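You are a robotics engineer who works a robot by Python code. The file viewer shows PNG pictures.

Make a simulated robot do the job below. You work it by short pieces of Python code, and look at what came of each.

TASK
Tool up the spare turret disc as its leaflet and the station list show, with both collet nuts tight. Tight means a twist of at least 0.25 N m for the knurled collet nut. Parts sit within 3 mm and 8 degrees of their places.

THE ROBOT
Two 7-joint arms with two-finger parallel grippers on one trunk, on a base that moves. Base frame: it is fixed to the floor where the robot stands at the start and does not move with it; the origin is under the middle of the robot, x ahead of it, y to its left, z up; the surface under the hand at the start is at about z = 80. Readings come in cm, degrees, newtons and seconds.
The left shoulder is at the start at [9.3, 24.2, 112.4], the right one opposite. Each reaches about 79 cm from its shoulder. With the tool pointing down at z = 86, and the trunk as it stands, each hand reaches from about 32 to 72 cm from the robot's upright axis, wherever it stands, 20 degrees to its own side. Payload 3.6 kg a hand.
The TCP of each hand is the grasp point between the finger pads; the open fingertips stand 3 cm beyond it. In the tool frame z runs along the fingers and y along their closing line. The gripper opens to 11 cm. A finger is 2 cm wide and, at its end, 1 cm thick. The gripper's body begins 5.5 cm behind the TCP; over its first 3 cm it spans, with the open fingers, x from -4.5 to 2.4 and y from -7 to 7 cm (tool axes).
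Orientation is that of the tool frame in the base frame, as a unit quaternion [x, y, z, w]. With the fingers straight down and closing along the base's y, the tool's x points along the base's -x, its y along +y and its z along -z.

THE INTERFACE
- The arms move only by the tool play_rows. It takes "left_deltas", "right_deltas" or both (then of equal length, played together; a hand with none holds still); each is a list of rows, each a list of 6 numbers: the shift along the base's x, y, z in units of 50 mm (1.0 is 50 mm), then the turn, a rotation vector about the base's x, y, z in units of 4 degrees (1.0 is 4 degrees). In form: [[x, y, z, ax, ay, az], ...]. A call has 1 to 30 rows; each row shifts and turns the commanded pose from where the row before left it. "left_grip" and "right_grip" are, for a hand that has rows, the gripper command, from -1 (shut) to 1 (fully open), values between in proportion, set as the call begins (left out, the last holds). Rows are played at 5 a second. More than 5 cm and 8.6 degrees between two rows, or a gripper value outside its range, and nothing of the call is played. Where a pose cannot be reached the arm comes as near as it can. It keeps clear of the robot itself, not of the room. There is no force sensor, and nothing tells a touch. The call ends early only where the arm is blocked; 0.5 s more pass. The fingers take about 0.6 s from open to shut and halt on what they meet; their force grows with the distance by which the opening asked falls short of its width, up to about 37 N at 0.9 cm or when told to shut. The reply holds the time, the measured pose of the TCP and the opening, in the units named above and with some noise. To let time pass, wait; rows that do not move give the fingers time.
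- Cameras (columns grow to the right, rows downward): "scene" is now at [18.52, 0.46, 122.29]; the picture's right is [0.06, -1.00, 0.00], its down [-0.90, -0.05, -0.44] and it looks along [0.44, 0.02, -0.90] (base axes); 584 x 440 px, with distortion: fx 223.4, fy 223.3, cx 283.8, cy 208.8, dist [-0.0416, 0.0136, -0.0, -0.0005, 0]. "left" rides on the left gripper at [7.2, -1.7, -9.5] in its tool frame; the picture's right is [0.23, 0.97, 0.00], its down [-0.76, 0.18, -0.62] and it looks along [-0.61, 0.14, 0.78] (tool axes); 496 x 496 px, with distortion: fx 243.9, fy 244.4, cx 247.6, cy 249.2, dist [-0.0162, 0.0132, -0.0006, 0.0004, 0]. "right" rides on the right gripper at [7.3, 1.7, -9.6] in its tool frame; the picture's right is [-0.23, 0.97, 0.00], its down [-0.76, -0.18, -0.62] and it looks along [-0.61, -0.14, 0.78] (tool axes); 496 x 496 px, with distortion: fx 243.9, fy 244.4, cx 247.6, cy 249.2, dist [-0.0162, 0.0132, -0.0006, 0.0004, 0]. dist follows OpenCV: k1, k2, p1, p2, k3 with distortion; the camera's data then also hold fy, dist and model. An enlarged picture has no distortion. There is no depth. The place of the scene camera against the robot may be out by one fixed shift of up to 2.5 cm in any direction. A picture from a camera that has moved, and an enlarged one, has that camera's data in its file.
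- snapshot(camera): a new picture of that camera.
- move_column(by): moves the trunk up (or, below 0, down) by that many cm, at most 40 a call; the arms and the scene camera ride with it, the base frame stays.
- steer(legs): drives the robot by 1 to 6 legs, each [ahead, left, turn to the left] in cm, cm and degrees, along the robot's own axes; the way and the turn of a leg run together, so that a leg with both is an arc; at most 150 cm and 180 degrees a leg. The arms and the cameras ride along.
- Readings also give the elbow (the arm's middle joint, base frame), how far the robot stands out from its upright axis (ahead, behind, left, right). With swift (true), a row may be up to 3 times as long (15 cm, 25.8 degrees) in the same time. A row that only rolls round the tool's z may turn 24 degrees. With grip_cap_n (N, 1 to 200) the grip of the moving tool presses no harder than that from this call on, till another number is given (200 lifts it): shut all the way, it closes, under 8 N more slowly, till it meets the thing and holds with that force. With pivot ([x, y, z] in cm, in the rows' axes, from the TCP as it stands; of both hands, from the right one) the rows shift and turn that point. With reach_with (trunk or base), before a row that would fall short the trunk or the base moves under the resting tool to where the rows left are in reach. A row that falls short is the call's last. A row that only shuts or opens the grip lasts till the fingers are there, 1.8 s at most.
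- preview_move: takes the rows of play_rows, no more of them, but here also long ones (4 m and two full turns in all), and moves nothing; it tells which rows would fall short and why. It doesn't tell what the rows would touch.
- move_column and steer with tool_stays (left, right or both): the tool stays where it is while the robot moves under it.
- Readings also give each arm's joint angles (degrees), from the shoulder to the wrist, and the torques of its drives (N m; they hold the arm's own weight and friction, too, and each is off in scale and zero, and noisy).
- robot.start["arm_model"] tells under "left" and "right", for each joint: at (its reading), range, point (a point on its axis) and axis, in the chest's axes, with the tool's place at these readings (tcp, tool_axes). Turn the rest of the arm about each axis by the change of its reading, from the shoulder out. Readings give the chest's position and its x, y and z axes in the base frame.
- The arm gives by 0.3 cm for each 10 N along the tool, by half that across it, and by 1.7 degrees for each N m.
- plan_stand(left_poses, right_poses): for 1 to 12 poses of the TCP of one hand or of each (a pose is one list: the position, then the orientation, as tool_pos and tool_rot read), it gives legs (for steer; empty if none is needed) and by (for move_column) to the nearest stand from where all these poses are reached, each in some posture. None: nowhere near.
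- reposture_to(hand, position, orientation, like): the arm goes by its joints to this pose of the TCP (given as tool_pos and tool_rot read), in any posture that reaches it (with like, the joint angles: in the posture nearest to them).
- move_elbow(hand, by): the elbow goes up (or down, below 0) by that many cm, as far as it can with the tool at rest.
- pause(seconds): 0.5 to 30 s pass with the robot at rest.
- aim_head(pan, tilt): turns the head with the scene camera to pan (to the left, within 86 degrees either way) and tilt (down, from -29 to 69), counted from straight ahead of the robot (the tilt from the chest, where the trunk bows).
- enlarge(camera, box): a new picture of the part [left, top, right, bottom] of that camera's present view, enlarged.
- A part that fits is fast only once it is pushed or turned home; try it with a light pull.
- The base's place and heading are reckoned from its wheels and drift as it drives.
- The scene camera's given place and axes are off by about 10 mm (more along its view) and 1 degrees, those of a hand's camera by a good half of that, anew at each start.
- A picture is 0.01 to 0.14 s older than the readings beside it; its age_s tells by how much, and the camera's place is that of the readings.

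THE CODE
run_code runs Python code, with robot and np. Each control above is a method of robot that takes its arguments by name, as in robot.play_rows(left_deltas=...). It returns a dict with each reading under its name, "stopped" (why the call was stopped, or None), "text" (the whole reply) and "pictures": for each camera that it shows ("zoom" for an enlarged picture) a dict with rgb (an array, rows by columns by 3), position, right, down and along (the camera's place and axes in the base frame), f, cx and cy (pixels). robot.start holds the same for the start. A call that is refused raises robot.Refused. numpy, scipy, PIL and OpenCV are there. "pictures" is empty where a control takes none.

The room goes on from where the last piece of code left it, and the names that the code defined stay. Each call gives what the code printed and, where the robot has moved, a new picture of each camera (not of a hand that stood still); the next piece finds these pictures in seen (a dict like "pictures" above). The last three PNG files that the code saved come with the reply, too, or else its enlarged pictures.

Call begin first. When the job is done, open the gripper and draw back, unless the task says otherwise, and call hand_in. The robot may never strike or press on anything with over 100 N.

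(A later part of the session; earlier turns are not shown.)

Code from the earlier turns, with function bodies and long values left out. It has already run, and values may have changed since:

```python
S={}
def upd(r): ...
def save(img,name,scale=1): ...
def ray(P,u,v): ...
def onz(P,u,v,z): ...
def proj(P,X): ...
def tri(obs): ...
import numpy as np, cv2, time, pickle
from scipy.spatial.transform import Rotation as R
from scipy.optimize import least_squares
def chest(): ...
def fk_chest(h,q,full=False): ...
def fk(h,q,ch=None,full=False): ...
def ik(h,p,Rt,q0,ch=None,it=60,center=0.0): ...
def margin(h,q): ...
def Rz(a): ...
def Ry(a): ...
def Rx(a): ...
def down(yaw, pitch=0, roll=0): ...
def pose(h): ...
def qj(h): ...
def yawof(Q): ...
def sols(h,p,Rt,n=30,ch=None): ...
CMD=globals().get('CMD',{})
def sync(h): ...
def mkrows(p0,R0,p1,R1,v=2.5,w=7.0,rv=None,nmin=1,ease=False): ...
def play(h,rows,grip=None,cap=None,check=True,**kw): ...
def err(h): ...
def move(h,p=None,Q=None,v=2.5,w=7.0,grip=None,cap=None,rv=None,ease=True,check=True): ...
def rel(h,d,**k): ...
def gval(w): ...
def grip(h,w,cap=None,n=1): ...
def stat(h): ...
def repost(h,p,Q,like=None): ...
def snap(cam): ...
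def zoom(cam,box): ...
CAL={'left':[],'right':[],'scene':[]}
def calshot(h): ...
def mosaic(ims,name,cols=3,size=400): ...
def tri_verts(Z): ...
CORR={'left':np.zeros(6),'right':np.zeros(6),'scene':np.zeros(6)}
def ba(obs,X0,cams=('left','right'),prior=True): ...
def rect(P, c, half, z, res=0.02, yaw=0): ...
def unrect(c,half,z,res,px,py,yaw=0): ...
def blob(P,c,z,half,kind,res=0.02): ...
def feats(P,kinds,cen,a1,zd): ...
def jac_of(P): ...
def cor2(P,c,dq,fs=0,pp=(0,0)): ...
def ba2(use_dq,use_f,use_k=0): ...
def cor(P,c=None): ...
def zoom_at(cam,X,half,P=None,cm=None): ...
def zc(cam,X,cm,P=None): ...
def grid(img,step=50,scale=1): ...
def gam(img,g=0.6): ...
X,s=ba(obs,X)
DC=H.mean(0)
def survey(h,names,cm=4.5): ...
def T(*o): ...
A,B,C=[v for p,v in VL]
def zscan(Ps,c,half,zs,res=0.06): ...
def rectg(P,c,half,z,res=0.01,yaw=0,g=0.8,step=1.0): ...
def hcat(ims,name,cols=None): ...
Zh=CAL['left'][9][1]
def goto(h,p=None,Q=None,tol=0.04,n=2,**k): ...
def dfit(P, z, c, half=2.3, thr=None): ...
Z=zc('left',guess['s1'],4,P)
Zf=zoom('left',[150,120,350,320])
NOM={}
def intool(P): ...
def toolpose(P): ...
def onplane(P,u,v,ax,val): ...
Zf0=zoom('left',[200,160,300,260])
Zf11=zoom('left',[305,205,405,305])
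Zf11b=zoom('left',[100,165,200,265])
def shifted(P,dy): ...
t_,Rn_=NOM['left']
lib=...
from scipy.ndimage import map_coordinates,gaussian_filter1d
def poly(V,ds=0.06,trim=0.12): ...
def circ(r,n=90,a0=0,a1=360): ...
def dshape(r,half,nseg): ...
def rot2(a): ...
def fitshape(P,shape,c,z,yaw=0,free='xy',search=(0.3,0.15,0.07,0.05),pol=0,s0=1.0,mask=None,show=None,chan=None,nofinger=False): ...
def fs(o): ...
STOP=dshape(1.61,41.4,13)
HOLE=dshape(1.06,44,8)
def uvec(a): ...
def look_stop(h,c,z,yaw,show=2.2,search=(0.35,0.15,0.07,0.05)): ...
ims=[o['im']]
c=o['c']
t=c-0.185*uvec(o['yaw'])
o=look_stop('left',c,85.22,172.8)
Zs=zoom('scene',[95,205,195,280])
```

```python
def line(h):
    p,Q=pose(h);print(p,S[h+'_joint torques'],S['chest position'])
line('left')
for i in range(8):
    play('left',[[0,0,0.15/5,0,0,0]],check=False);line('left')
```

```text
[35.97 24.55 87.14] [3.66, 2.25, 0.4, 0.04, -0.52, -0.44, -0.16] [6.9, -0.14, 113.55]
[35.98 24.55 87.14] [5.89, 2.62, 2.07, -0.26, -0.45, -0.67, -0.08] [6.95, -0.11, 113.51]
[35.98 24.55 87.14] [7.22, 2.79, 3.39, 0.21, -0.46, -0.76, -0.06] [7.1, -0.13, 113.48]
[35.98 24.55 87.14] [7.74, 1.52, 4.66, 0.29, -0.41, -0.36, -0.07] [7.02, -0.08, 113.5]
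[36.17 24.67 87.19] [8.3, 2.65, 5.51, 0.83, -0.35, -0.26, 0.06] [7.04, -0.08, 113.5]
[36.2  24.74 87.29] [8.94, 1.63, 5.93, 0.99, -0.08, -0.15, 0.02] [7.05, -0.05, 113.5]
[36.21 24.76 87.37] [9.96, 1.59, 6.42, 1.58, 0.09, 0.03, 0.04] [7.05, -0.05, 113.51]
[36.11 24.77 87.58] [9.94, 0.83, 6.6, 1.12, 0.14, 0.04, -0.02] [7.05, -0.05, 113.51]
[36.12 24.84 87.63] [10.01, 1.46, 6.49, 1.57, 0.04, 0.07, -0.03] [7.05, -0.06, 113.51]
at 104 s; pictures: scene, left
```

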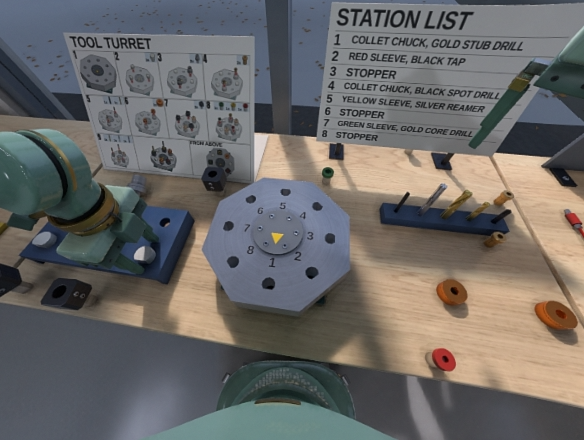

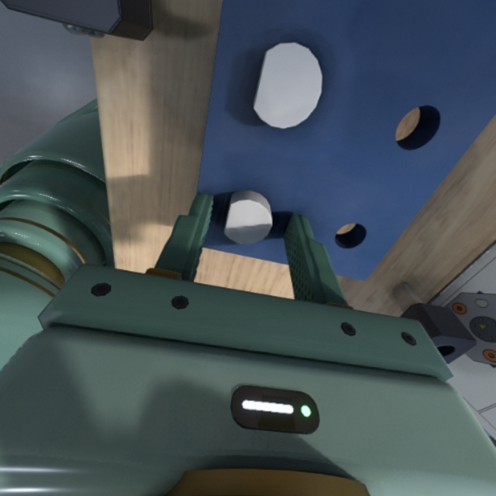

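```python
sync('left');stat('left')
Pa=snap('left');Za=zoom('left',[310,190,395,275]);Za2=zoom('left',[375,85,460,170])
goto('left',CMD['left'][0]+[0,0,6]);Pb=snap('left')
h1=onz(cor(Pa),349,235,83.8);h2=onz(cor(Pa),417,127,83.8)
Zb=zc('left',h1,3,Pb);Zb2=zc('left',h2,3,Pb)
goto('left',CMD['left'][0]+[6,-7,0]);Pc=snap('left');Zc_=zc('left',h1,3,Pc);Zc2=zc('left',h2,3,Pc)
ims=[]
for hh,Zs_ in((h1,(Za,Zb,Zc_)),(h2,(Za2,Zb2))):
    ob=[]
    for Z_ in Zs_:
        o=fitshape(Z_,circ(1.05),hh,83.8,0,'xys',show=1.6,search=(0.5,0.2,0.1,0.05));print(fs(o));ims.append(o['im']);ob.append((cor(Z_),*proj(cor(Z_),o['c'])))
    print(tri(ob))
hcat(ims,'a.png',3)
```

```text
left p [36.12 24.84 87.63] yaw -96.8 z [ 0.  0. -1.] w 5.05 err [0. 0. 0.] [0. 0. 0.] q [  97.   65. -100.  136.  109.  -98.    6.]
c [43.55 23.51 83.8 ] yaw 0.0 s 1.061 inl 1.00 c3 [43.07 24.03 84.65]
c [43.57 23.82 83.8 ] yaw 0.0 s 1.048 inl 1.00 c3 [43.18 24.23 84.77]
c [43.47 23.85 83.8 ] yaw 0.0 s 1.055 inl 1.00 c3 [43.35 23.95 84.88]
(array([43.39, 23.87, 84.19]), [0.14, 0.11, 0.04])
c [44.57 30.83 83.8 ] yaw 0.0 s 1.069 inl 0.99 c3 [43.96 30.94 84.75]
c [44.56 31.07 83.8 ] yaw 0.0 s 1.055 inl 0.99 c3 [44.07 31.16 84.89]
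(array([44.41, 30.98, 84.09]), [0.12, 0.12])
at 109 s; pictures: scene, left, a.png
```

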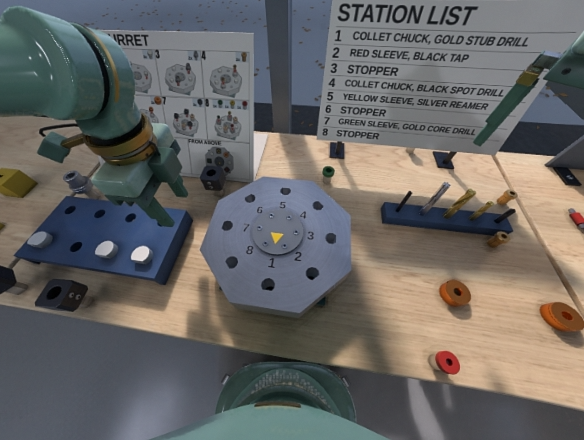

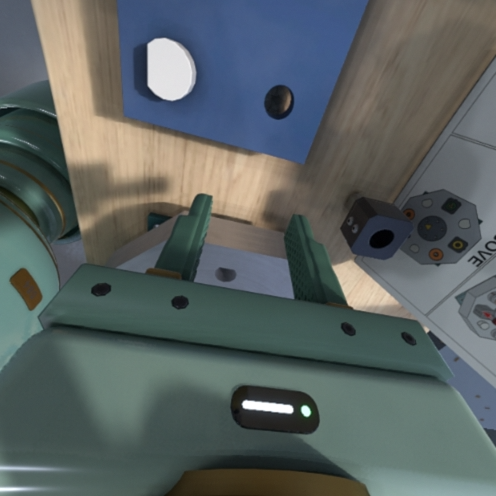

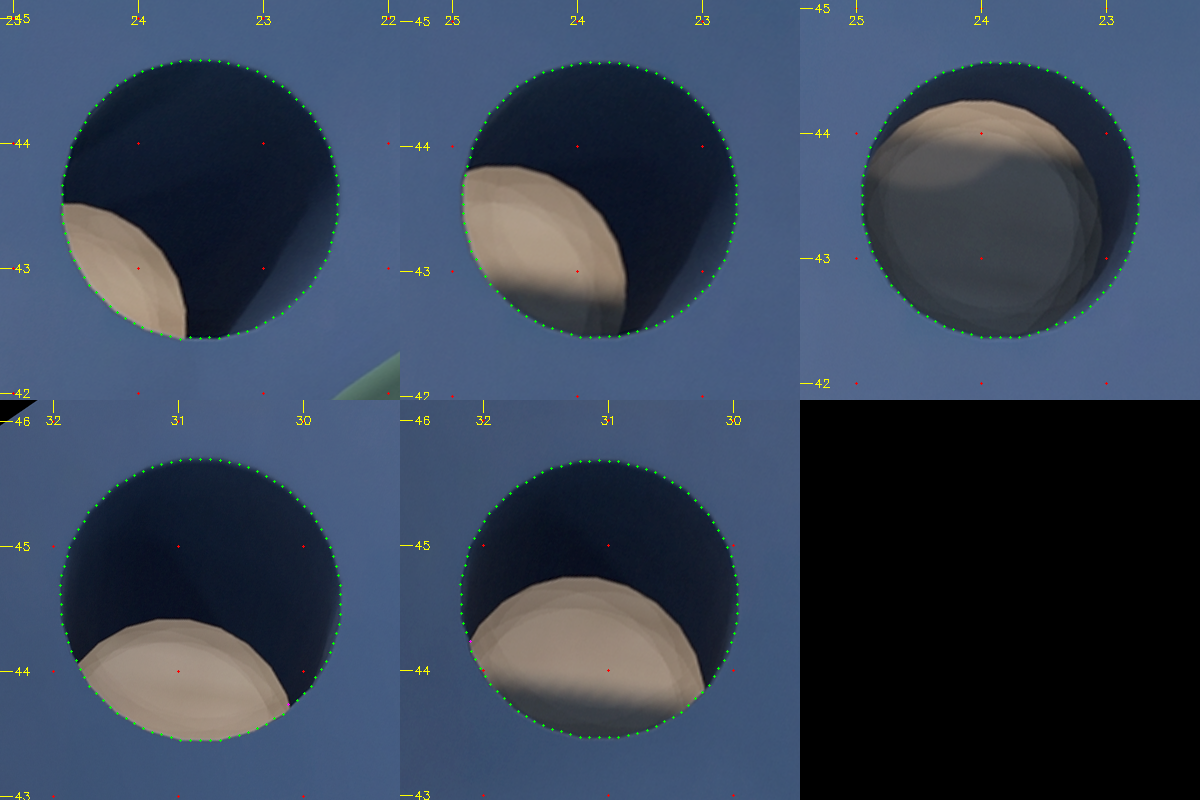

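```python
lib=r'''
def tq(h): return np.array(S[h+'_joint torques'],float)
def force(h,t0):
    P,Q,pts,axs=fk(h,qj(h),None,True);J=np.vstack([np.cross(axs,(P-pts)/100).T,axs.T])
    w=1/np.array([.6,.6,.5,.5,.1,.1,.05])
    A=np.vstack([J.T*w[:,None],np.diag([.01,.01,.01,2,2,1])]);b=np.r_[-(tq(h)-t0)*w,np.zeros(6)]
    return np.linalg.lstsq(A,b,rcond=None)[0]
def goto(h,p=None,Q=None,tol=0.04,n=2,**k):
    p=CMD[h][0] if p is None else np.array(p,float);Q=CMD[h][1] if Q is None else Q
    move(h,p,Q,**k);last=None
    for i in range(n):
        pm,Qm=pose(h);e=p-pm;er=np.degrees(R.from_matrix(Q@Qm.T).as_rotvec())
        if np.linalg.norm(e)<tol and np.linalg.norm(er)<0.25:break
        if np.linalg.norm(e)>0.9:print('large error',e);break
        if last is not None and e[2]<-0.12 and e[2]<0.7*last:print('z does not follow',e);break
        last=e[2]
        play(h,[list(map(float,np.r_[e/5,er/4]))],check=False);CMD[h]=(p,Q)
def descend(h,z,step=0.4,lag=0.22,fmax=9,xy=None,verbose=True,hold=True):
    # straight down in steps; keeps x,y by feedback; stops at a contact. returns True if z was reached freely
    p0,Q=CMD[h];p0=p0.copy();t0=tq(h);b=pose(h)[0][2]-p0[2];log=[]
    if xy is not None:p0[:2]=xy
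    free=True
    while CMD[h][0][2]>z+1e-6:
        zn=max(z,CMD[h][0][2]-step);pm,Qm=pose(h)
        e=np.clip((p0-pm)[:2]*0.7,-.1,.1) if hold else np.zeros(2)
        dz=zn-CMD[h][0][2]
        play(h,[[float(e[0]/5),float(e[1]/5),float(dz/5),0,0,0]],check=False);CMD[h]=(np.r_[p0[:2],zn],Q)
        pm=pose(h)[0];F=force(h,t0);l=pm[2]-zn-b
        log.append('z %.2f lag %.2f dxy %s F %s'%(pm[2],l,(pm-p0)[:2],F[:3].round(0)))
        if l>lag or F[2]>fmax+6 or (l>lag*.6 and F[2]>fmax):free=False;break
    if verbose:print('\n'.join(log if verbose is True else log[-verbose:]))
    print('free' if free else 'CONTACT')
    return free
'''
open('lib5.py','w').write(lib);exec(lib)
c=np.array([35.9,24.75,0]);t=c-0.185*uvec(172.8)
goto('left',[t[0],t[1],89],down(172.8-270),v=1.5);stat('left')
o=look_stop('left',c,85.3,172.8);c=o['c'];t=c-0.185*uvec(o['yaw'])
goto('left',[t[0],t[1],88.6],down(o['yaw']-270),v=1.0)
ok=descend('left',87.35)
o=look_stop('left',c,85.3,172.8);ims=[o['im']]
print(grip('left',0,cap=20));stat('left')
o=look_stop('left',c,85.3,172.8);ims.append(o['im']);hcat(ims,'a.png')
```

```text
left p [36.13 24.63 89.03] yaw -97.4 z [-0.  0. -1.] w 5.05 err [ 0.05 -0.1   0.03] [ 0.01  0.16 -0.18] q [ 100.   65.  -98.  138.  114. -102.    8.]
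c [35.84 24.69 85.3 ] yaw 172.8 s 1.000 inl 0.96 c3 [35.84 24.69 85.3 ] in tool [-0.01 -0.1   3.81] rel yaw -90.0
z 88.18 lag -0.02 dxy [-0.03 -0.02] F [-1. -0.  0.]
z 87.81 lag 0.01 dxy [-0.07 -0.04] F [ 1. -2.  0.]
z 87.47 lag 0.07 dxy [-0.04  0.07] F [ 1. -1. -1.]
z 87.43 lag 0.08 dxy [ 0.03 -0.18] F [-0. -1.  1.]
free
c [35.95 24.61 85.3 ] yaw 172.8 s 1.002 inl 0.97 c3 [35.95 24.63 85.32] in tool [-0.03 -0.05  2.06] rel yaw -90.4
2.67
left p [36.03 24.7  87.35] yaw -97.0 z [ 0. -0. -1.] w 2.67 err [0.01 0.03 0.  ] [-0.26 -0.23  0.21] q [ 97.  65. -98. 138. 109. -99.   7.]
c [35.83 24.58 85.3 ] yaw 173.5 s 1.001 inl 0.59 c3 [35.83 24.59 85.31] in tool [-0.13 -0.12  2.04] rel yaw -89.6
at 117 s; pictures: scene, left, a.png
```

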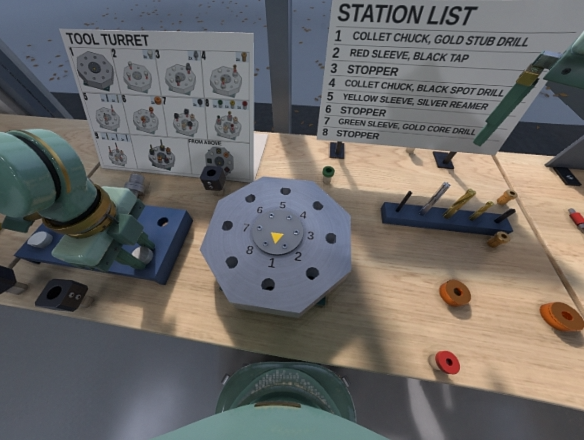

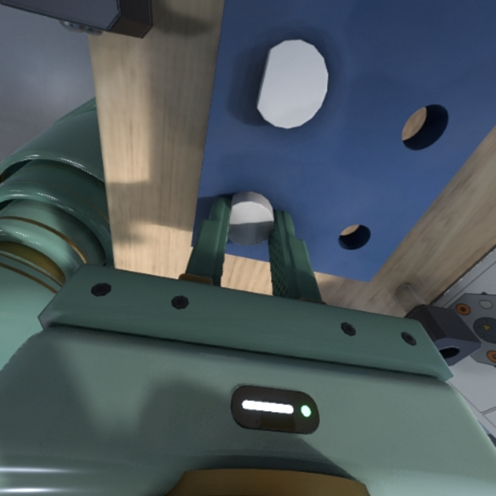

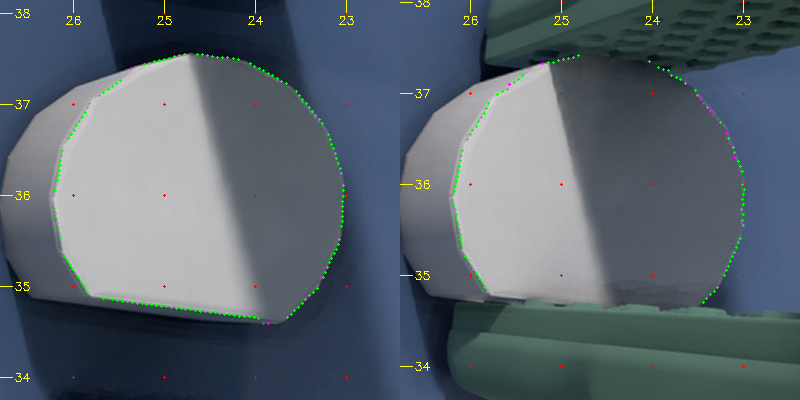

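```python
SA={k:172.3+45*(k-1) for k in range(1,9)}
HP={k:np.r_[DC[:2],0]+9.22*uvec(SA[k]) for k in range(1,9)};ZD=87.27
rel('left',[0,0,4.5],v=0.8);rel('left',[0,0,5.5],v=2);stat('left')
goto('left',[HP[3][0],HP[3][1],96.5],down(SA[3]+90),v=2.5);stat('left')
def inhand_stop(h,g=(0,-0.15,2.04),ryaw=-90):
    P=snap(h);tp,tR=toolpose(P);c=tp+tR@np.array(g);return look_stop(h,c,c[2],yawof(tR)+ryaw)
def look_hole(h,k,c=None,show=1.6,search=(0.35,0.15,0.07,0.05),free='xya'):
    c=HP[k] if c is None else c
    Z=zc(h,[c[0],c[1],ZD],3.0);o=fitshape(Z,HOLE,c,ZD,SA[k],free,show=show,nofinger=True,search=search,s0=1.004);o['Z']=Z
    print('hole',k,fs(o),'d',(o['c']-HP[k])[:2],'dyaw %.1f'%(o['yaw']-SA[k]));return o
o=inhand_stop('left');oh=look_hole('left',3);o2=look_hole('left',2);o4=look_hole('left',4)
hcat([o['im'],oh['im'],o2['im'],o4['im']],'a.png')
Zs=zoom('scene',[290,170,390,245]);save(Zs['rgb'],'b.png')
```

```text
left p [36.01 24.8  97.46] yaw -97.0 z [ 0. -0. -1.] w 2.67 err [-0.01  0.13  0.11] [-0.26 -0.23  0.21] q [ 113.   66.  -93.  138.  135. -111.   12.]
z does not follow [-0.    0.15 -0.12]
left p [38.24 -8.8  96.62] yaw -7.5 z [ 0. -0. -1.] w 2.67 err [ 0.   -0.15  0.12] [-0.12 -0.11  0.25] q [ 126.   -5. -107.   98.  137.  -83.  111.]
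c [38.37 -8.95 94.71] yaw -97.6 s 0.994 inl 0.64 c3 [38.42 -8.94 94.63] in tool [-0.18 -0.11  2.11] rel yaw -90.1
hole 3 c [38.38 -8.64 87.27] yaw 264.0 s 1.004 inl 0.71 c3 [38.35 -8.64 87.35] d [0.14 0.01] dyaw 1.7
hole 2 c [32.23 -5.05 87.27] yaw 221.0 s 1.004 inl 0.74 c3 [32.22 -5.07 87.35] d [0.09 0.05] dyaw 3.7
hole 4 c [45.21 -6.85 87.27] yaw 307.8 s 1.004 inl 0.47 c3 [45.15 -6.86 87.35] d [0.15 0.  ] dyaw 0.5
at 125 s; pictures: scene, left, a.png, b.png
```

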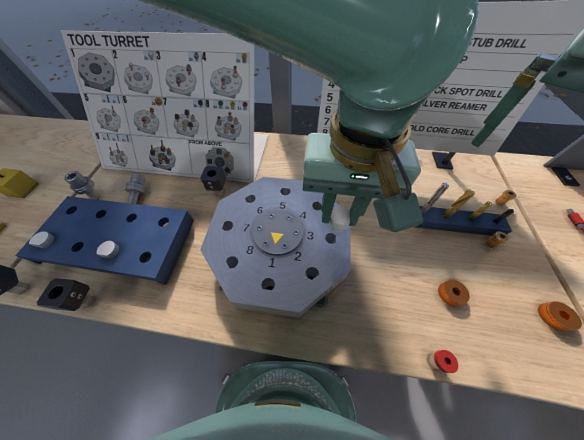

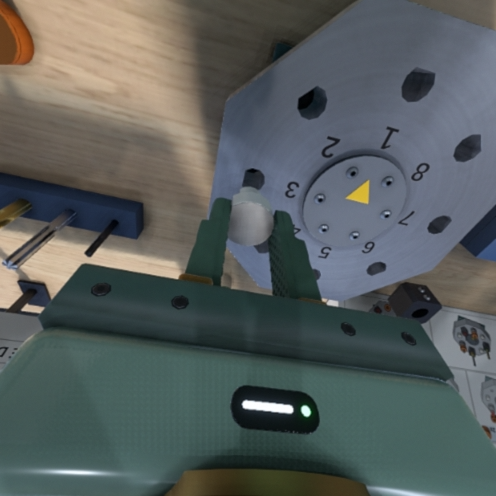

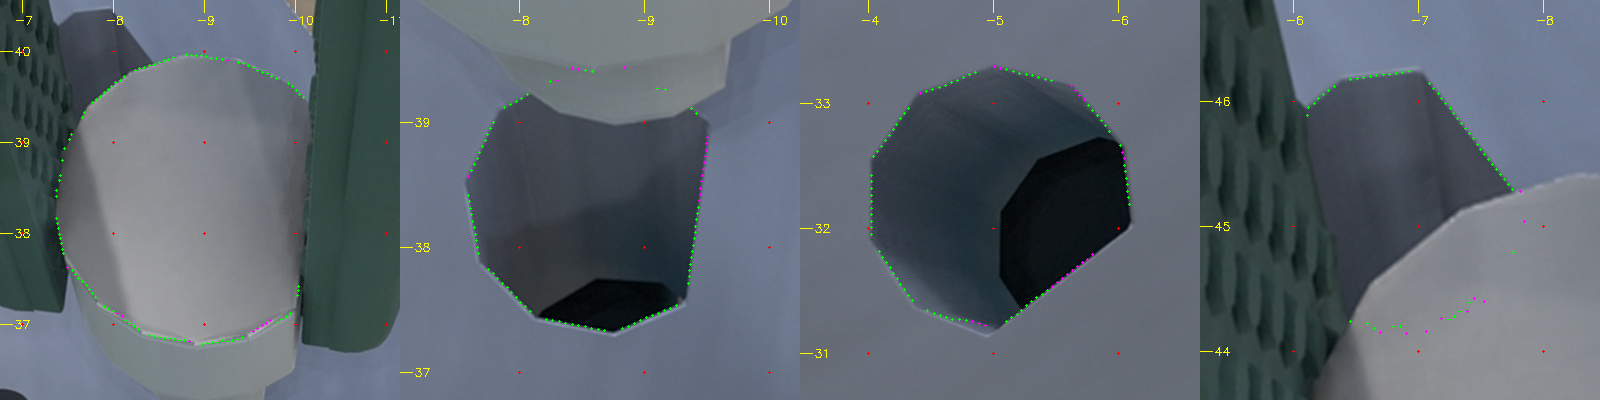

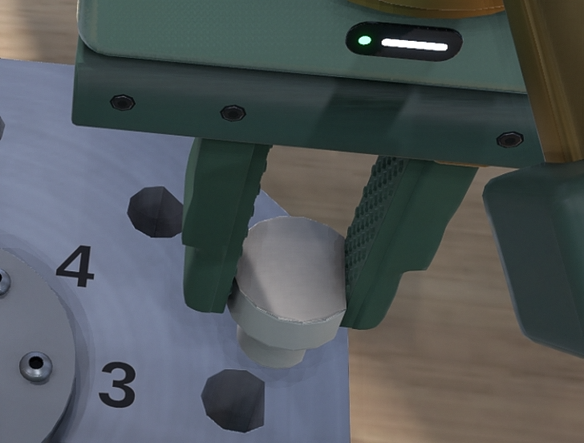

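```python
lib=r'''
def look_hole(h,k,d=(0,0),show=1.6,search=(0.3,0.12,0.06,0.05),P=None,quiet=False):
    c=HP[k]+np.r_[d[0],d[1],0];P=P or snap(h)
    X_=np.array([c[0],c[1],ZD]);u,v=proj(cor(P),X_)
    if not(5<u<491 and 5<v<300) or (X_-P['position'])@P['along']<0:return None
    Z=zc(h,X_,3.0,P);o=fitshape(Z,HOLE,c,ZD,SA[k],'xy',show=show,nofinger=True,search=search,s0=1.004)
    if o is None:return None
    o['Z']=Z;o['d']=(o['c']-HP[k])[:2]
    if not quiet:print(' hole',k,'d',o['d'],'inl %.2f'%o['inl'])
    return o
def discoff(h,ks,d=(0,0),P=None):
    P=P or snap(h);os_=[look_hole(h,k,d,P=P) for k in ks];os_=[o for o in os_ if o is not None]
    g=[o for o in os_ if o['inl']>0.55]
    return (np.mean([o['d'] for o in g],0) if g else None),os_,P
def axis_at(P,g,z):
    tp,tR=toolpose(P);a=tp+tR@np.array(g);return a+tR[:,2]*(z-a[2])/tR[2,2]
def nudge(h,d,n=2):
    # shift by d relative to the measured pose, by feedback
    tgt=pose(h)[0]+np.r_[d,0][:3];tgt[2]=CMD[h][0][2]+(d[2] if len(d)>2 else 0)
    for i in range(n+1):
        e=tgt-pose(h)[0]
        if i==0:e[2]=tgt[2]-CMD[h][0][2]
        else:e[2]=0;e*=0.7
        if i and np.linalg.norm(e)<0.025:break
        play(h,[list(map(float,np.r_[e/5,0,0,0]))],check=False)
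    CMD[h]=(tgt,CMD[h][1])
'''
open('lib6.py','w').write(lib);exec(lib)
g=np.array([-0.15,-0.12,2.07])
d,os_,P=discoff('left',[3,2,1,8],(0.1,0))
e=HP[3][:2]+os_[0]['d']-axis_at(P,g,91)[:2];print('e',e)
nudge('left',e);ok=descend('left',93.5,step=1.0)
d,os_,P=discoff('left',[2,1,8,7],(0.1,0));e=HP[3][:2]+d-axis_at(P,g,ZD)[:2];print('e',e)
o=inhand_stop('left')
Zs=zoom('scene',[290,180,390,255])
hcat([o['im'],cv2.resize(o['Z']['rgb'],(440,440)),Zs['rgb']],'a.png')
```

```text
hole 3 d [0.14 0.01] inl 0.86
 hole 2 d [0.09 0.05] inl 0.73
 hole 1 d [0.07 0.13] inl 0.75
 hole 8 d [0.07 0.19] inl 0.75
e [-0.02  0.32]
z 95.82 lag 0.10 dxy [0.24 0.  ] F [0. 0. 1.]
z 94.69 lag -0.03 dxy [ 0.02 -0.02] F [-1.  2.  3.]
z 93.69 lag -0.03 dxy [-0.24 -0.12] F [-1.  1.  2.]
free
 hole 2 d [0.15 0.01] inl 0.74
 hole 1 d [0.13 0.09] inl 0.74
 hole 7 d [0.14 0.09] inl 0.85
e [0.12 0.08]
c [38.23 -8.66 91.67] yaw -97.6 s 0.993 inl 0.67 c3 [38.29 -8.65 91.58] in tool [-0.19 -0.1   2.13] rel yaw -90.1
at 128 s; pictures: scene, left, a.png
```

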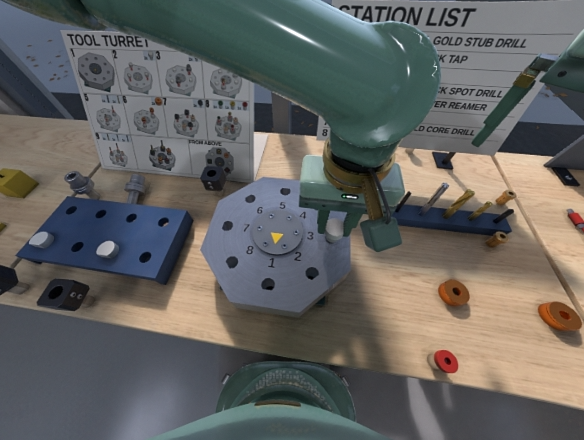

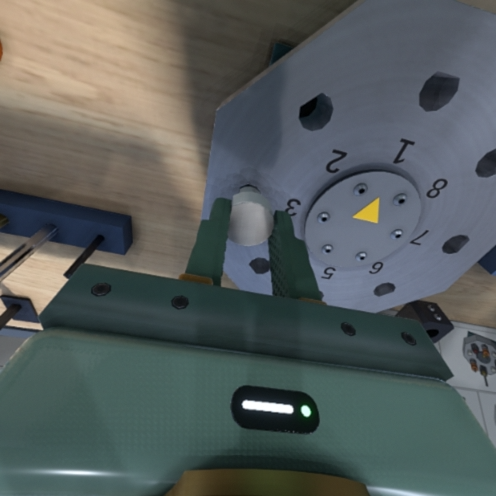

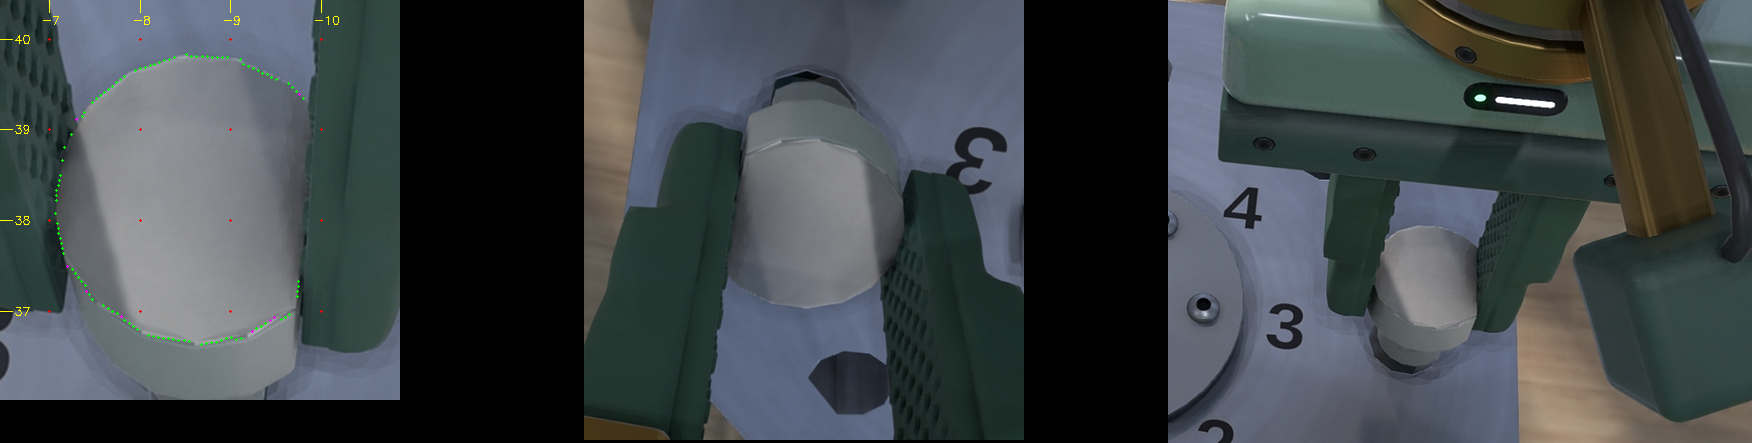

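```python
def wait(s=0.5): return upd(robot.pause(seconds=s))
line('left');wait();line('left');wait();line('left')
def herr(h,k,g,ks,d=(0.1,0)):
    dd,os_,P=discoff(h,ks,d);e=HP[k][:2]+dd-axis_at(P,g,ZD)[:2];print('e',e);return e
e=herr('left',3,g,[2,7,1])
play('left',[[e[0]/5,e[1]/5,0,0,0,0]],check=False);line('left');wait();line('left')
e=herr('left',3,g,[2,7,1])
```

```text
[37.98 -8.6  93.69] [12.82, 4.04, 6.87, -2.4, -0.05, 0.22, -0.03] [7.36, -0.01, 113.06]
[37.97 -8.6  93.68] [13.25, 3.66, 7.09, -2.07, 0.05, 0.11, 0.03] [7.35, -0.0, 113.06]
[37.97 -8.6  93.69] [13.34, 3.61, 7.11, -2.08, 0.04, 0.13, 0.02] [7.35, -0.0, 113.06]
 hole 2 d [0.15 0.02] inl 0.74
 hole 7 d [0.14 0.1 ] inl 0.83
 hole 1 d [0.12 0.1 ] inl 0.73
e [0.14 0.09]
[38.49 -8.25 93.68] [12.95, 3.97, 7.23, -2.09, -0.01, 0.17, 0.03] [7.35, -0.0, 113.06]
[38.5  -8.24 93.69] [13.34, 3.61, 7.19, -2.07, 0.06, 0.14, 0.02] [7.35, -0.0, 113.06]
 hole 2 d [0.11 0.08] inl 0.75
 hole 7 d [0.09 0.12] inl 0.94
 hole 1 d [0.09 0.15] inl 0.74
e [-0.1  -0.05]
at 130 s; pictures: scene, 322_zoom.png, 323_zoom.png, 324_zoom.png
```

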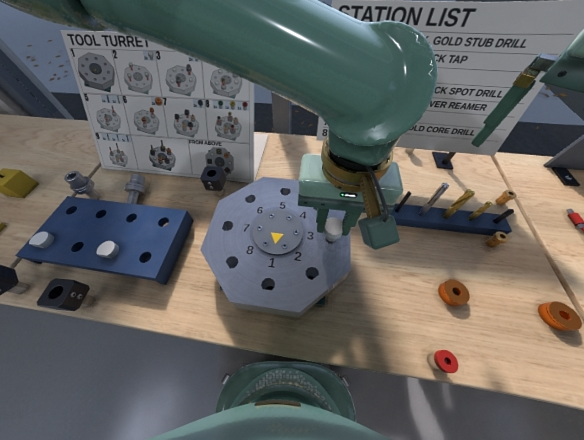

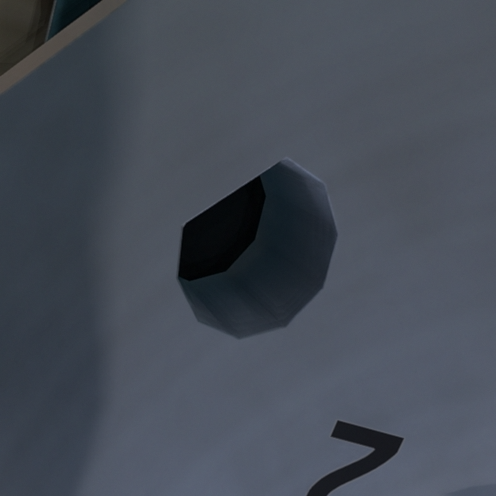

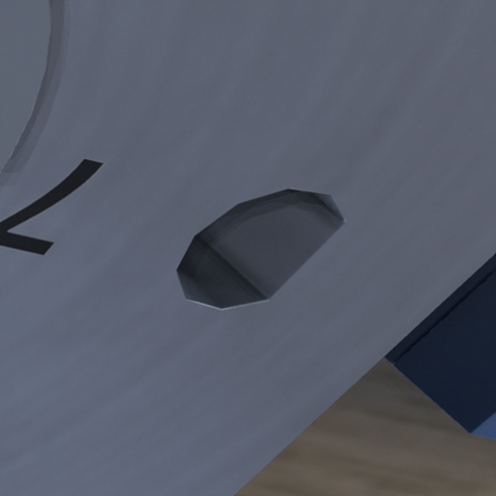

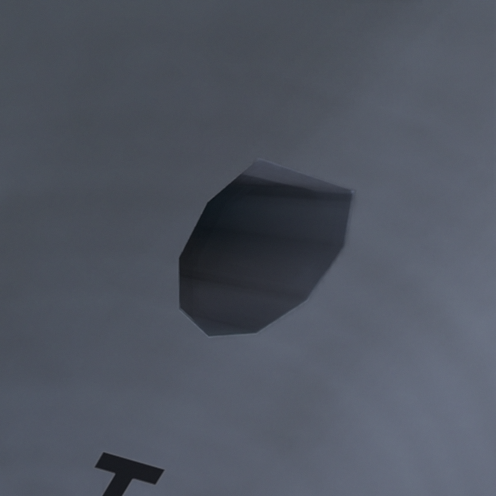

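```python
for h in('left','right'):
  for P_,Z_ in CAL[h]:
    s_=P_['S'];ch=(np.array(s_['chest position']),np.array(s_['chest axes']).T)
    pf,Qf=fk(h,np.array(s_[h+'_joint angles']),ch);tp,tR=toolpose(P_);pr=np.array(s_[h+'_tool_pos'])
    print(h,'read-fk',pr-pf,'cam-fk',tp-pf,'cam-read',tp-pr, np.degrees(R.from_matrix(tR@Qf.T).as_rotvec()))
P=snap('left');print(toolpose(P)[0],pose('left')[0],fk('left',qj('left'))[0])
```

```text
left read-fk [ 0.12  0.11 -0.18] cam-fk [0.05 0.11 0.1 ] cam-read [-0.07  0.    0.28] [-0.15 -0.04 -0.02]
left read-fk [0.06 0.03 0.06] cam-fk [0.08 0.13 0.  ] cam-read [ 0.02  0.1  -0.05] [-0.   -0.02  0.04]
left read-fk [ 0.08  0.03 -0.06] cam-fk [0.17 0.04 0.04] cam-read [0.08 0.01 0.09] [-0.06  0.03  0.03]
left read-fk [-0.03  0.03 -0.12] cam-fk [-0.15  0.15 -0.14] cam-read [-0.13  0.12 -0.02] [0.07 0.09 0.05]
left read-fk [ 0.13  0.02 -0.08] cam-fk [ 0.11  0.04 -0.08] cam-read [-0.02  0.02  0.  ] [-0.03  0.05 -0.03]
left read-fk [ 0.02  0.13 -0.1 ] cam-fk [ 0.21  0.15 -0.08] cam-read [0.18 0.02 0.02] [-0.02  0.12 -0.11]
left read-fk [ 0.14 -0.11 -0.04] cam-fk [0.13 0.04 0.04] cam-read [-0.01  0.16  0.08] [0.04 0.2  0.24]
left read-fk [ 0.15 -0.01  0.08] cam-fk [ 0.05 -0.01  0.04] cam-read [-0.1   0.   -0.04] [ 0.   -0.13  0.12]
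left read-fk [ 0.07 -0.04  0.03] cam-fk [ 0.04  0.12 -0.03] cam-read [-0.04  0.16 -0.06] [-0.12 -0.01  0.02]
left read-fk [-0.04 -0.09 -0.02] cam-fk [ 0.04  0.02 -0.09] cam-read [ 0.09  0.11 -0.07] [ 0.01  0.   -0.02]
left read-fk [ 0.06 -0.01 -0.08] cam-fk [-0.18 -0.05 -0.02] cam-read [-0.24 -0.04  0.06] [ 0.02  0.06 -0.06]
right read-fk [ 0.05  0.02 -0.27] cam-fk [ 0.08 -0.16 -0.14] cam-read [ 0.03 -0.18  0.13] [ 0.22 -0.16 -0.08]
right read-fk [ 0.1  -0.06 -0.28] cam-fk [ 0.1  -0.08 -0.25] cam-read [ 0.   -0.02  0.03] [-0.04  0.   -0.14]
right read-fk [ 0.05 -0.03 -0.22] cam-fk [ 0.02 -0.07 -0.25] cam-read [-0.03 -0.05 -0.03] [-0.06  0.1   0.05]
right read-fk [ 0.25  0.02 -0.15] cam-fk [-0.06 -0.11 -0.25] cam-read [-0.31 -0.12 -0.11] [ 0.   -0.02 -0.16]
right read-fk [-0.08  0.02 -0.01] cam-fk [-0.13  0.02  0.04] cam-read [-0.05  0.    0.05] [ 0.06 -0.05  0.14]
right read-fk [-0.01  0.08  0.03] cam-fk [-0.   -0.03  0.02] cam-read [ 0.   -0.11 -0.  ] [0.01 0.06 0.08]
right read-fk [ 0.11 -0.05  0.03] cam-fk [ 0.06 -0.24 -0.02] cam-read [-0.05 -0.19 -0.05] [-0.01  0.15  0.14]
right read-fk [0.03 0.02 0.08] cam-fk [-0.05 -0.07 -0.11] cam-read [-0.08 -0.1  -0.18] [-0.01  0.12 -0.03]
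right read-fk [-0.01 -0.08 -0.04] cam-fk [-0.01  0.14  0.05] cam-read [-0.    0.22  0.09] [-0.15 -0.16 -0.15]
right read-fk [ 0.03  0.05 -0.15] cam-fk [ 0.05 -0.04 -0.26] cam-read [ 0.02 -0.09 -0.11] [ 0.03  0.22 -0.15]
[38.3  -8.33 93.65] [38.5  -8.24 93.69] [38.26 -8.3  93.74]
at 130 s; pictures: none, as the robot has not moved
```

```python
intool(CAL['right'][0][0])
cmdp={'right':[([42,-2,100],down(0)),([44,2,110],down(0)),([38,-2,103],down(0,20)),([42,0,100],down(45)),([42,2,101],down(-45)),([42,0,104],down(-90)),([42,0,100],down(-135)),([42,0,103],down(-180)),([42,-3,102],down(-90,20)),([42,-3,101],down(0,10,15))],
'left':[([42,3,100],down(0)),([44,0,110],down(0)),([38,3,103],down(0,20)),([42,0,100],down(-45)),([42,0,101],down(45)),([42,0,104],down(90)),([42,3,101],down(0,10,-15)),([42,2,103],down(-90)),([42,0,100],down(-135)),([42,2,104],down(-180)),([42,6,102],down(-90,20))]}
def withpose(P,p,Q):
    t,Rn=NOM[P['cam']];N=dict(P);N['position']=p+Q@t;N['right'],N['down'],N['along']=(Q@Rn).T;return N
def srcs(P,i):
    h=P['cam'];s_=P['S'];ch=(np.array(s_['chest position']),np.array(s_['chest axes']).T)
    o={'fk':fk(h,np.array(s_[h+'_joint angles']),ch),'read':(np.array(s_[h+'_tool_pos']),R.from_quat(s_[h+'_tool_rot']).as_matrix()),'cam':toolpose(P)}
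    if i is not None:o['cmd']=(np.array(cmdp[h][i][0],float),cmdp[h][i][1])
    return o
def avg(o,ks): return np.mean([o[k][0] for k in ks],0),R.from_matrix([o[k][1] for k in ks]).mean().as_matrix()
keep={k:v.copy() for k,v in CORR.items()};RES={}
for ks in (['fk'],['read'],['cam'],['cmd'],['fk','read','cam'],['read','cam','cmd'],['fk','read','cam','cmd']):
    ob=[]
    for h in('left','right'):
        for i,(P_,Z_) in enumerate(CAL[h]):
            p_,Q_=avg(srcs(P_,i),ks)
            for I in(P_,Z_):ob.append((withpose(I,p_,Q_),I['F']))
    print(ks,end=' ');Xn,s=ba(ob,X);RES[tuple(ks)]=(Xn,{k:v.copy() for k,v in CORR.items()});print(Xn['hole1'],Xn['hole5'])
    CORR.update({k:v.copy() for k,v in keep.items()})
```

```text
['fk'] rms 0.06446254717446724 {'left': array([-0.11,  0.32, -1.23,  1.08, -0.24, -0.67]), 'right': array([ 0.13, -0.41,  0.05, -0.14,  0.48, -0.06])}
[30.45  1.68 87.44] [48.49 -0.74 87.45]
['read'] rms 0.06905842158745676 {'left': array([-0.05,  0.4 , -1.5 ,  1.11, -0.45, -0.58]), 'right': array([ 0.05, -0.25, -0.18, -0.02,  0.65,  0.08])}
[30.47  1.72 87.57] [48.56 -0.77 87.39]
['cam'] rms 0.08486104979489514 {'left': array([-0.06,  0.45, -1.32,  1.43, -0.23, -0.73]), 'right': array([ 0.03, -0.25,  0.04,  0.3 ,  0.65,  0.26])}
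[30.42  1.72 87.24] [48.53 -0.71 87.37]
['cmd'] rms 0.1291779131944803 {'left': array([-0.08,  0.02, -1.05,  0.25, -0.21, -1.06]), 'right': array([-0.19,  0.09,  0.08,  0.53,  1.22, -0.24])}
[30.84  1.48 87.81] [48.65 -0.79 87.47]
['fk', 'read', 'cam'] rms 0.0429843184144333 {'left': array([-0.04,  0.38, -1.35,  1.19, -0.37, -0.68]), 'right': array([ 0.06, -0.31, -0.03,  0.04,  0.6 ,  0.12])}
[30.44  1.71 87.41] [48.52 -0.75 87.42]
['read', 'cam', 'cmd'] rms 0.05141889214993163 {'left': array([-0.01,  0.3 , -1.27,  0.96, -0.42, -0.81]), 'right': array([-0.04, -0.11, -0.01,  0.3 ,  0.84,  0.06])}
[30.55  1.64 87.52] [48.57 -0.77 87.42]
['fk', 'read', 'cam', 'cmd'] rms 0.0465178063363565 {'left': array([-0.04,  0.3 , -1.27,  0.98, -0.38, -0.76]), 'right': array([-0.  , -0.19,  0.  ,  0.2 ,  0.75,  0.05])}
[30.53  1.65 87.5 ] [48.55 -0.76 87.43]
at 130 s; pictures: none, as the robot has not moved
```

```python
Xn,cc=RES[('fk','read','cam')];CORR.update({k:v.copy() for k,v in cc.items()});X=Xn
lib=r'''
def cor0(P,c=None):
    c=CORR[P['cam']] if c is None else c
    Rn=np.stack([P['right'],P['down'],P['along']],1).astype(float)
    U,_,Vt=np.linalg.svd(Rn);Rn=U@Vt
    Rt=Rn@R.from_rotvec(np.radians(c[3:6])).as_matrix()
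    Q=dict(P);Q['position']=np.array(P['position'])+Rn@c[:3];Q['right'],Q['down'],Q['along']=Rt.T
    if 'dist' in P:Q['cx']=P['cx']-.3;Q['cy']=P['cy']-.3
    Q['corrected']=True
    return Q
def toolpose(P):
    if 'tp' not in P:
        h=P['cam'];s_=P['S'];ch=(np.array(s_['chest position']),np.array(s_['chest axes']).T);t,Rn=NOM[h]
        Rt=np.stack([P['right'],P['down'],P['along']],1)@Rn.T;U,_,Vt=np.linalg.svd(Rt);Rt=U@Vt
        o=[fk(h,np.array(s_[h+'_joint angles']),ch),(np.array(s_[h+'_tool_pos']),R.from_quat(s_[h+'_tool_rot']).as_matrix()),(P['position']-Rt@t,Rt)]
        if np.linalg.norm(o[1][0]-o[2][0])>0.8:o=o[2:];print('stale readings')
        elif np.linalg.norm(o[0][0]-o[1][0])>0.6:o=o[1:]
        P['tp']=(np.mean([a[0] for a in o],0),R.from_matrix([a[1] for a in o]).mean().as_matrix())
    return P['tp']
def cor(P,c=None):
    if P.get('corrected'):return P
    if P['cam']=='scene':return cor0(P,c)
    p,Q=toolpose(P);t,Rn=NOM[P['cam']];N=dict(P);N['position']=p+Q@t;N['right'],N['down'],N['along']=(Q@Rn).T
    return cor0(N,c)
def intool(P):
    t,Rn=NOM[P['cam']];N=dict(P);N.pop('corrected',None);N['position']=t;N['right'],N['down'],N['along']=Rn.T
    return cor0(N)
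def best(h):
    a=pose(h);b=fk(h,qj(h))
    if np.linalg.norm(a[0]-b[0])>0.6:return a
    return (a[0]+b[0])/2,R.from_matrix([a[1],b[1]]).mean().as_matrix()
def sync(h): CMD[h]=best(h)
def goto(h,p=None,Q=None,tol=0.2,**k):
    p=CMD[h][0] if p is None else np.array(p,float);Q=CMD[h][1] if Q is None else Q
    move(h,p,Q,**k)
    pm,Qm=best(h);e=p-pm;er=np.degrees(R.from_matrix(Q@Qm.T).as_rotvec())
    if np.linalg.norm(e)>0.9:print('large error',e);return
    if np.linalg.norm(e)>tol or np.linalg.norm(er)>0.45:
        play(h,[list(map(float,np.r_[e*.85/5,er*.8/4]))],check=False);CMD[h]=(p,Q)
def shift(h,d,dyaw=0):
    d=np.r_[d,0][:3];return play(h,[list(map(float,np.r_[d/5,0,0,dyaw/4]))],check=False)
def descend(h,z,step=0.4,lag=0.3,fmax=7,verbose=True,t0=None,b=None):
    t0=tq(h) if t0 is None else t0
    b=(best(h)[0][2]-CMD[h][0][2])*0.5 if b is None else b
    log=[];free=True
    while CMD[h][0][2]>z+1e-6:
        zn=max(z,CMD[h][0][2]-step);shift(h,[0,0,zn-CMD[h][0][2]])
        pm=best(h)[0];F=force(h,t0);l=pm[2]-zn-b
        log.append('cmd %.2f z %.2f lag %.2f F %s'%(zn,pm[2],l,F[:3].round(0)))
        if (l>lag and F[2]>3) or F[2]>fmax+6 or (l>lag*.4 and F[2]>fmax) or l>lag+.3:free=False;break
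    if verbose:print('\n'.join(log if verbose is True else log[-verbose:]))
    print('free' if free else 'CONTACT')
    return free
'''
open('lib7.py','w').write(lib);exec(lib)
a=tri([(shifted(Zf11,5.5),651-496,92),(shifted(Zf11b,-5.5),1305-992,99),(shifted(Zf0,0),268,221)])[0];b=tri([(shifted(Zf11,5.5),590-496,203),(shifted(Zf11b,-5.5),1303-992,233)])[0]
print(a,b);m=(a+b)/2
CORR['left'][:3]+=NOM['left'][1].T@np.array([-m[0],-m[1],0])
H=np.array([X['hole%d'%(k+1)] for k in range(8)]);DC=H.mean(0);print(DC,np.linalg.norm(H-DC,axis=1).mean(),np.mean([(np.degrees(np.arctan2(*(H[k]-DC)[[1,0]]))-45*k)%360 for k in range(8)]))
ZD=DC[2]
# hole centres by outline fit in the calibration zooms
rr=[]
for h in('left','right'):
  for P_,Z_ in CAL[h]:
    dg=[k for k in Z_['F'] if k.startswith('dig')]
    off=np.mean([onz(cor(Z_),*Z_['F'][k],X[k][2])-X[k] for k in dg],0)
    for k in range(1,9):
        if 'hole%d'%k in Z_['F']:
            o=fitshape(Z_,HOLE,HP[k]+off,ZD,SA[k],'xys');rr.append([k,np.linalg.norm((o['c']-off-DC)[:2]),o['s'],o['inl']])
print(np.array(rr).T)
```

```text
[1.05 0.06 2.75] [-0.85  0.07  2.8 ]
[39.47  0.48 87.41] 9.131012936445945 172.25990068778574
[[5.   6.   5.   6.   4.   6.   6.   5.   3.   4.   5.   6.   6.   5.   4.   6.  ]
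 [9.2  9.21 9.17 9.19 9.17 9.18 9.23 9.21 9.17 9.16 9.23 9.24 9.23 9.21 9.19 9.23]
 [1.   1.   1.   1.   1.   1.   1.   1.   1.   1.   0.99 1.   1.   1.   0.99 1.  ]
 [1.   1.   1.   1.   1.   1.   1.   1.   1.   1.   1.   1.   1.   1.   1.   1.  ]]
at 130 s; pictures: none, as the robot has not moved
```

```python
HP={k:np.r_[DC[:2],0]+9.2*uvec(SA[k]) for k in range(1,9)}
HOLE=dshape(1.056,44,8)
wait();sync('left');CMD['left']=(CMD['left'][0],down(SA[3]+90))
o=inhand_stop('left');g=o['tool']*1
Z=o['Z'];o_=fitshape(Z,STOP,o['c'],toolpose(Z)[0][2]-2.05,o['yaw'],'xya',nofinger=True);tp,tR=toolpose(Z);g=tR.T@(o_['c']-tp);print('g',g)
for i in range(3):
    e=herr('left',3,g,[2,7,1,4])
    if np.linalg.norm(e)<0.035:break
    shift('left',e)
stat('left')
ok=descend('left',92.0,step=0.25)
Zs=zoom('scene',[290,180,390,255]);o=inhand_stop('left')
hcat([cv2.resize(o['Z']['rgb'],(440,440)),Zs['rgb']],'a.png')
```

```text
c [38.48 -8.43 91.66] yaw -97.7 s 0.997 inl 0.65 c3 [38.51 -8.43 91.61] in tool [-0.17 -0.11  2.08] rel yaw -90.3
g [-0.15 -0.12  2.05]
 hole 2 d [0.16 0.08] inl 0.93
 hole 7 d [0.15 0.09] inl 0.98
 hole 1 d [0.15 0.11] inl 0.77
 hole 4 d [0.18 0.07] inl 0.90
e [-0.09 -0.1 ]
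 hole 2 d [0.11 0.01] inl 0.80
 hole 7 d [0.11 0.03] inl 0.95
 hole 1 d [0.1  0.04] inl 0.77
 hole 4 d [ 0.14 -0.02] inl 0.78
e [-0.11  0.08]
 hole 2 d [0.13 0.01] inl 0.98
 hole 7 d [ 0.11 -0.  ] inl 0.99
 hole 1 d [0.12 0.03] inl 0.77
 hole 4 d [ 0.14 -0.01] inl 0.87
e [ 0.02 -0.05]
left p [38.27 -8.44 93.62] yaw -7.5 z [ 0. -0. -1.] w 2.67 err [ 0.07 -0.09 -0.1 ] [-0.12 -0.11  0.25] q [ 123.   -5. -109.   99.  132.  -80.  111.]
cmd 93.47 z 93.42 lag -0.02 F [ 0. -0. -0.]
cmd 93.22 z 93.29 lag 0.09 F [-1.  1.  1.]
cmd 92.97 z 92.90 lag -0.05 F [ 0. -0.  0.]
cmd 92.72 z 92.90 lag 0.20 F [1. 2. 8.]
CONTACT
c [38.36 -8.63 90.84] yaw -97.4 s 0.996 inl 0.64 c3 [38.38 -8.63 90.8 ] in tool [-0.17 -0.11  2.09] rel yaw -90.0
at 135 s; pictures: scene, left, a.png
```

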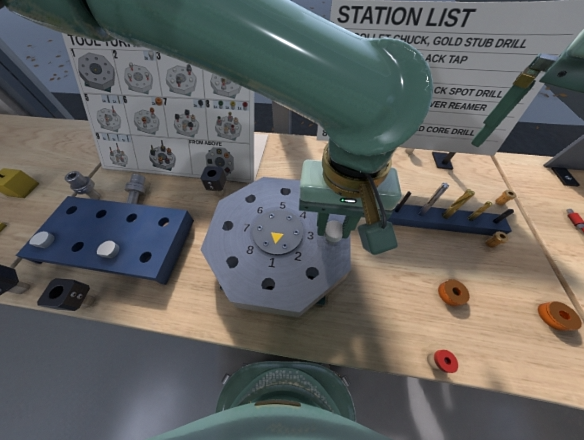

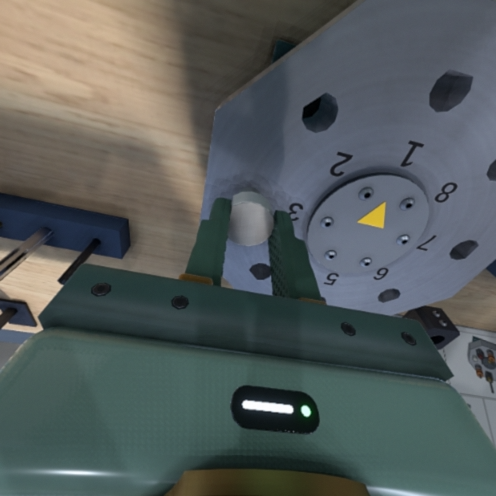

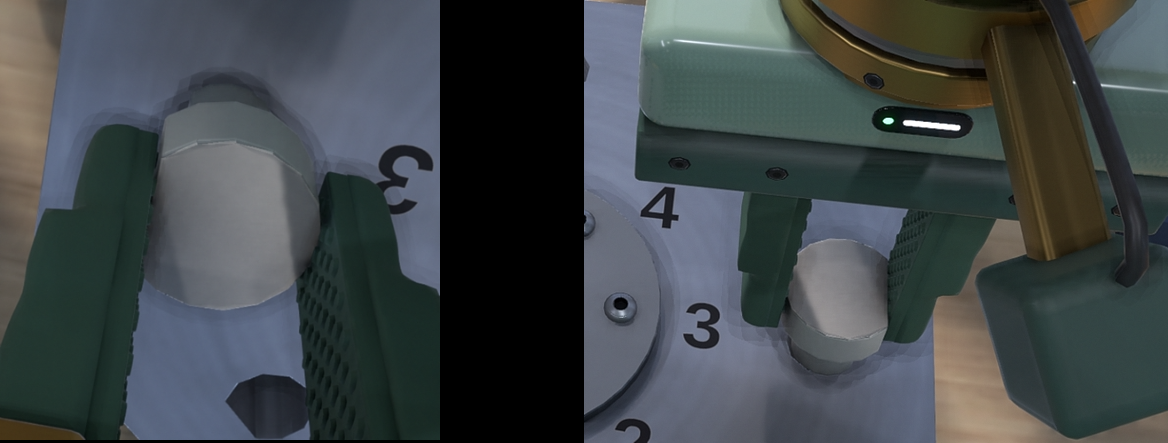

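```python
e=herr('left',3,g,[2,7,1,4])
Zs=zoom('scene',[285,195,383,269]);Zl=zoom('left',[208,160,291,243])
hcat([cv2.resize(gam(Zl['rgb'][60:300,130:370],.7),(720,720),interpolation=cv2.INTER_CUBIC),cv2.resize(gam(Zs['rgb'][130:330,200:400],.7),(720,720),interpolation=cv2.INTER_CUBIC)],'a.png')
line('left')
```

```text
hole 2 d [0.16 0.03] inl 0.74
 hole 7 d [0.15 0.06] inl 0.91
 hole 1 d [0.15 0.06] inl 0.78
 hole 4 d [0.21 0.01] inl 0.83
e [0.04 0.05]
[38.22 -8.47 92.85] [10.68, 1.76, 5.65, -1.39, 0.19, 0.43, 0.02] [7.32, 0.02, 113.08]
at 135 s; pictures: a.png
```

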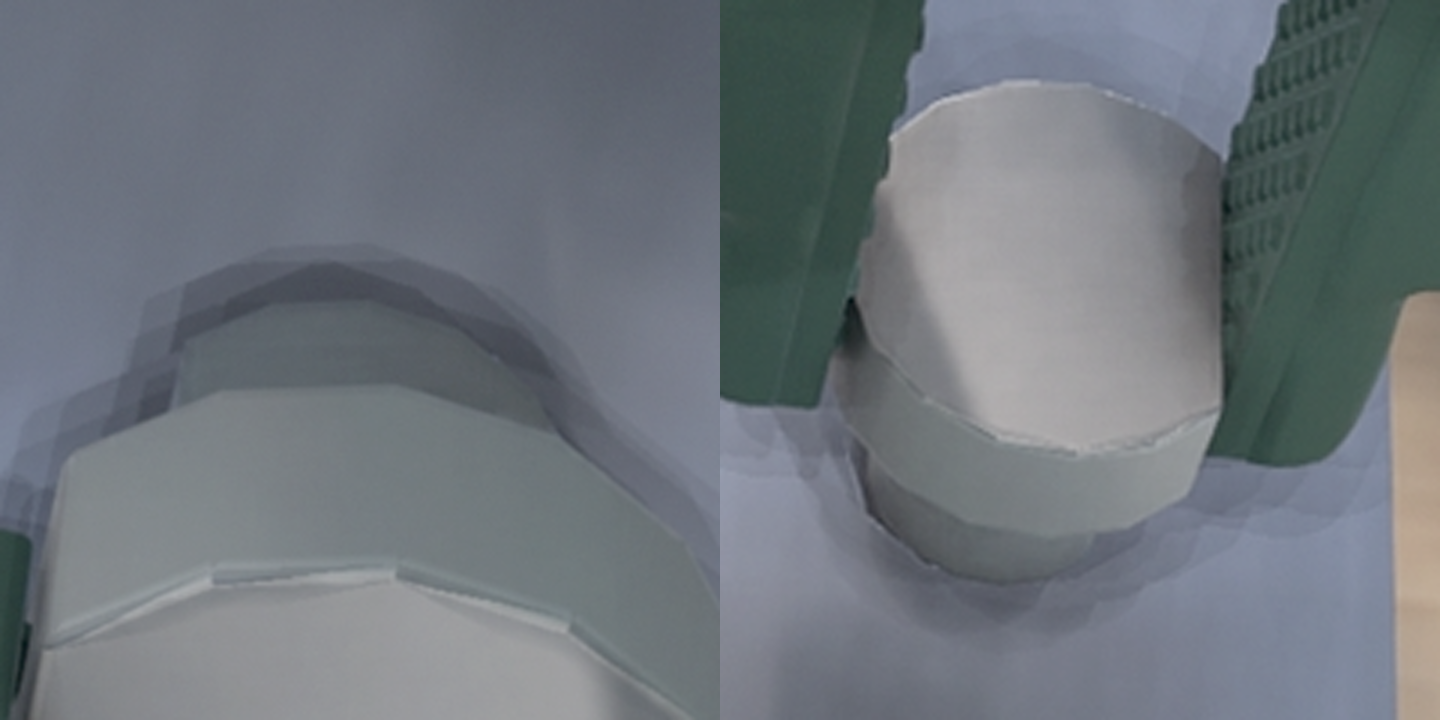

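```python
shift('left',[0,0,0.35]);t0=tq('left');shift('left',[-0.09,0.03,0])
def tipview(h,box=(228,170,270,212)):
    cx=(box[0]+box[2])/2;cy=(box[1]+box[3])/2;Z=zoom(h,[cx-41.5,cy-41.5,cx+41.5,cy+41.5]);return cv2.resize(gam(Z['rgb'][124:372,124:372],.7),(500,500),interpolation=cv2.INTER_CUBIC)
im1=tipview('left')
ok=descend('left',92.0,step=0.2)
hcat([im1,tipview('left')],'a.png')
```

```text
cmd 92.87 z 92.85 lag -0.04 F [-1.  2.  4.]
cmd 92.67 z 92.82 lag 0.13 F [-0.  2. 10.]
CONTACT
at 137 s; pictures: scene, a.png
```

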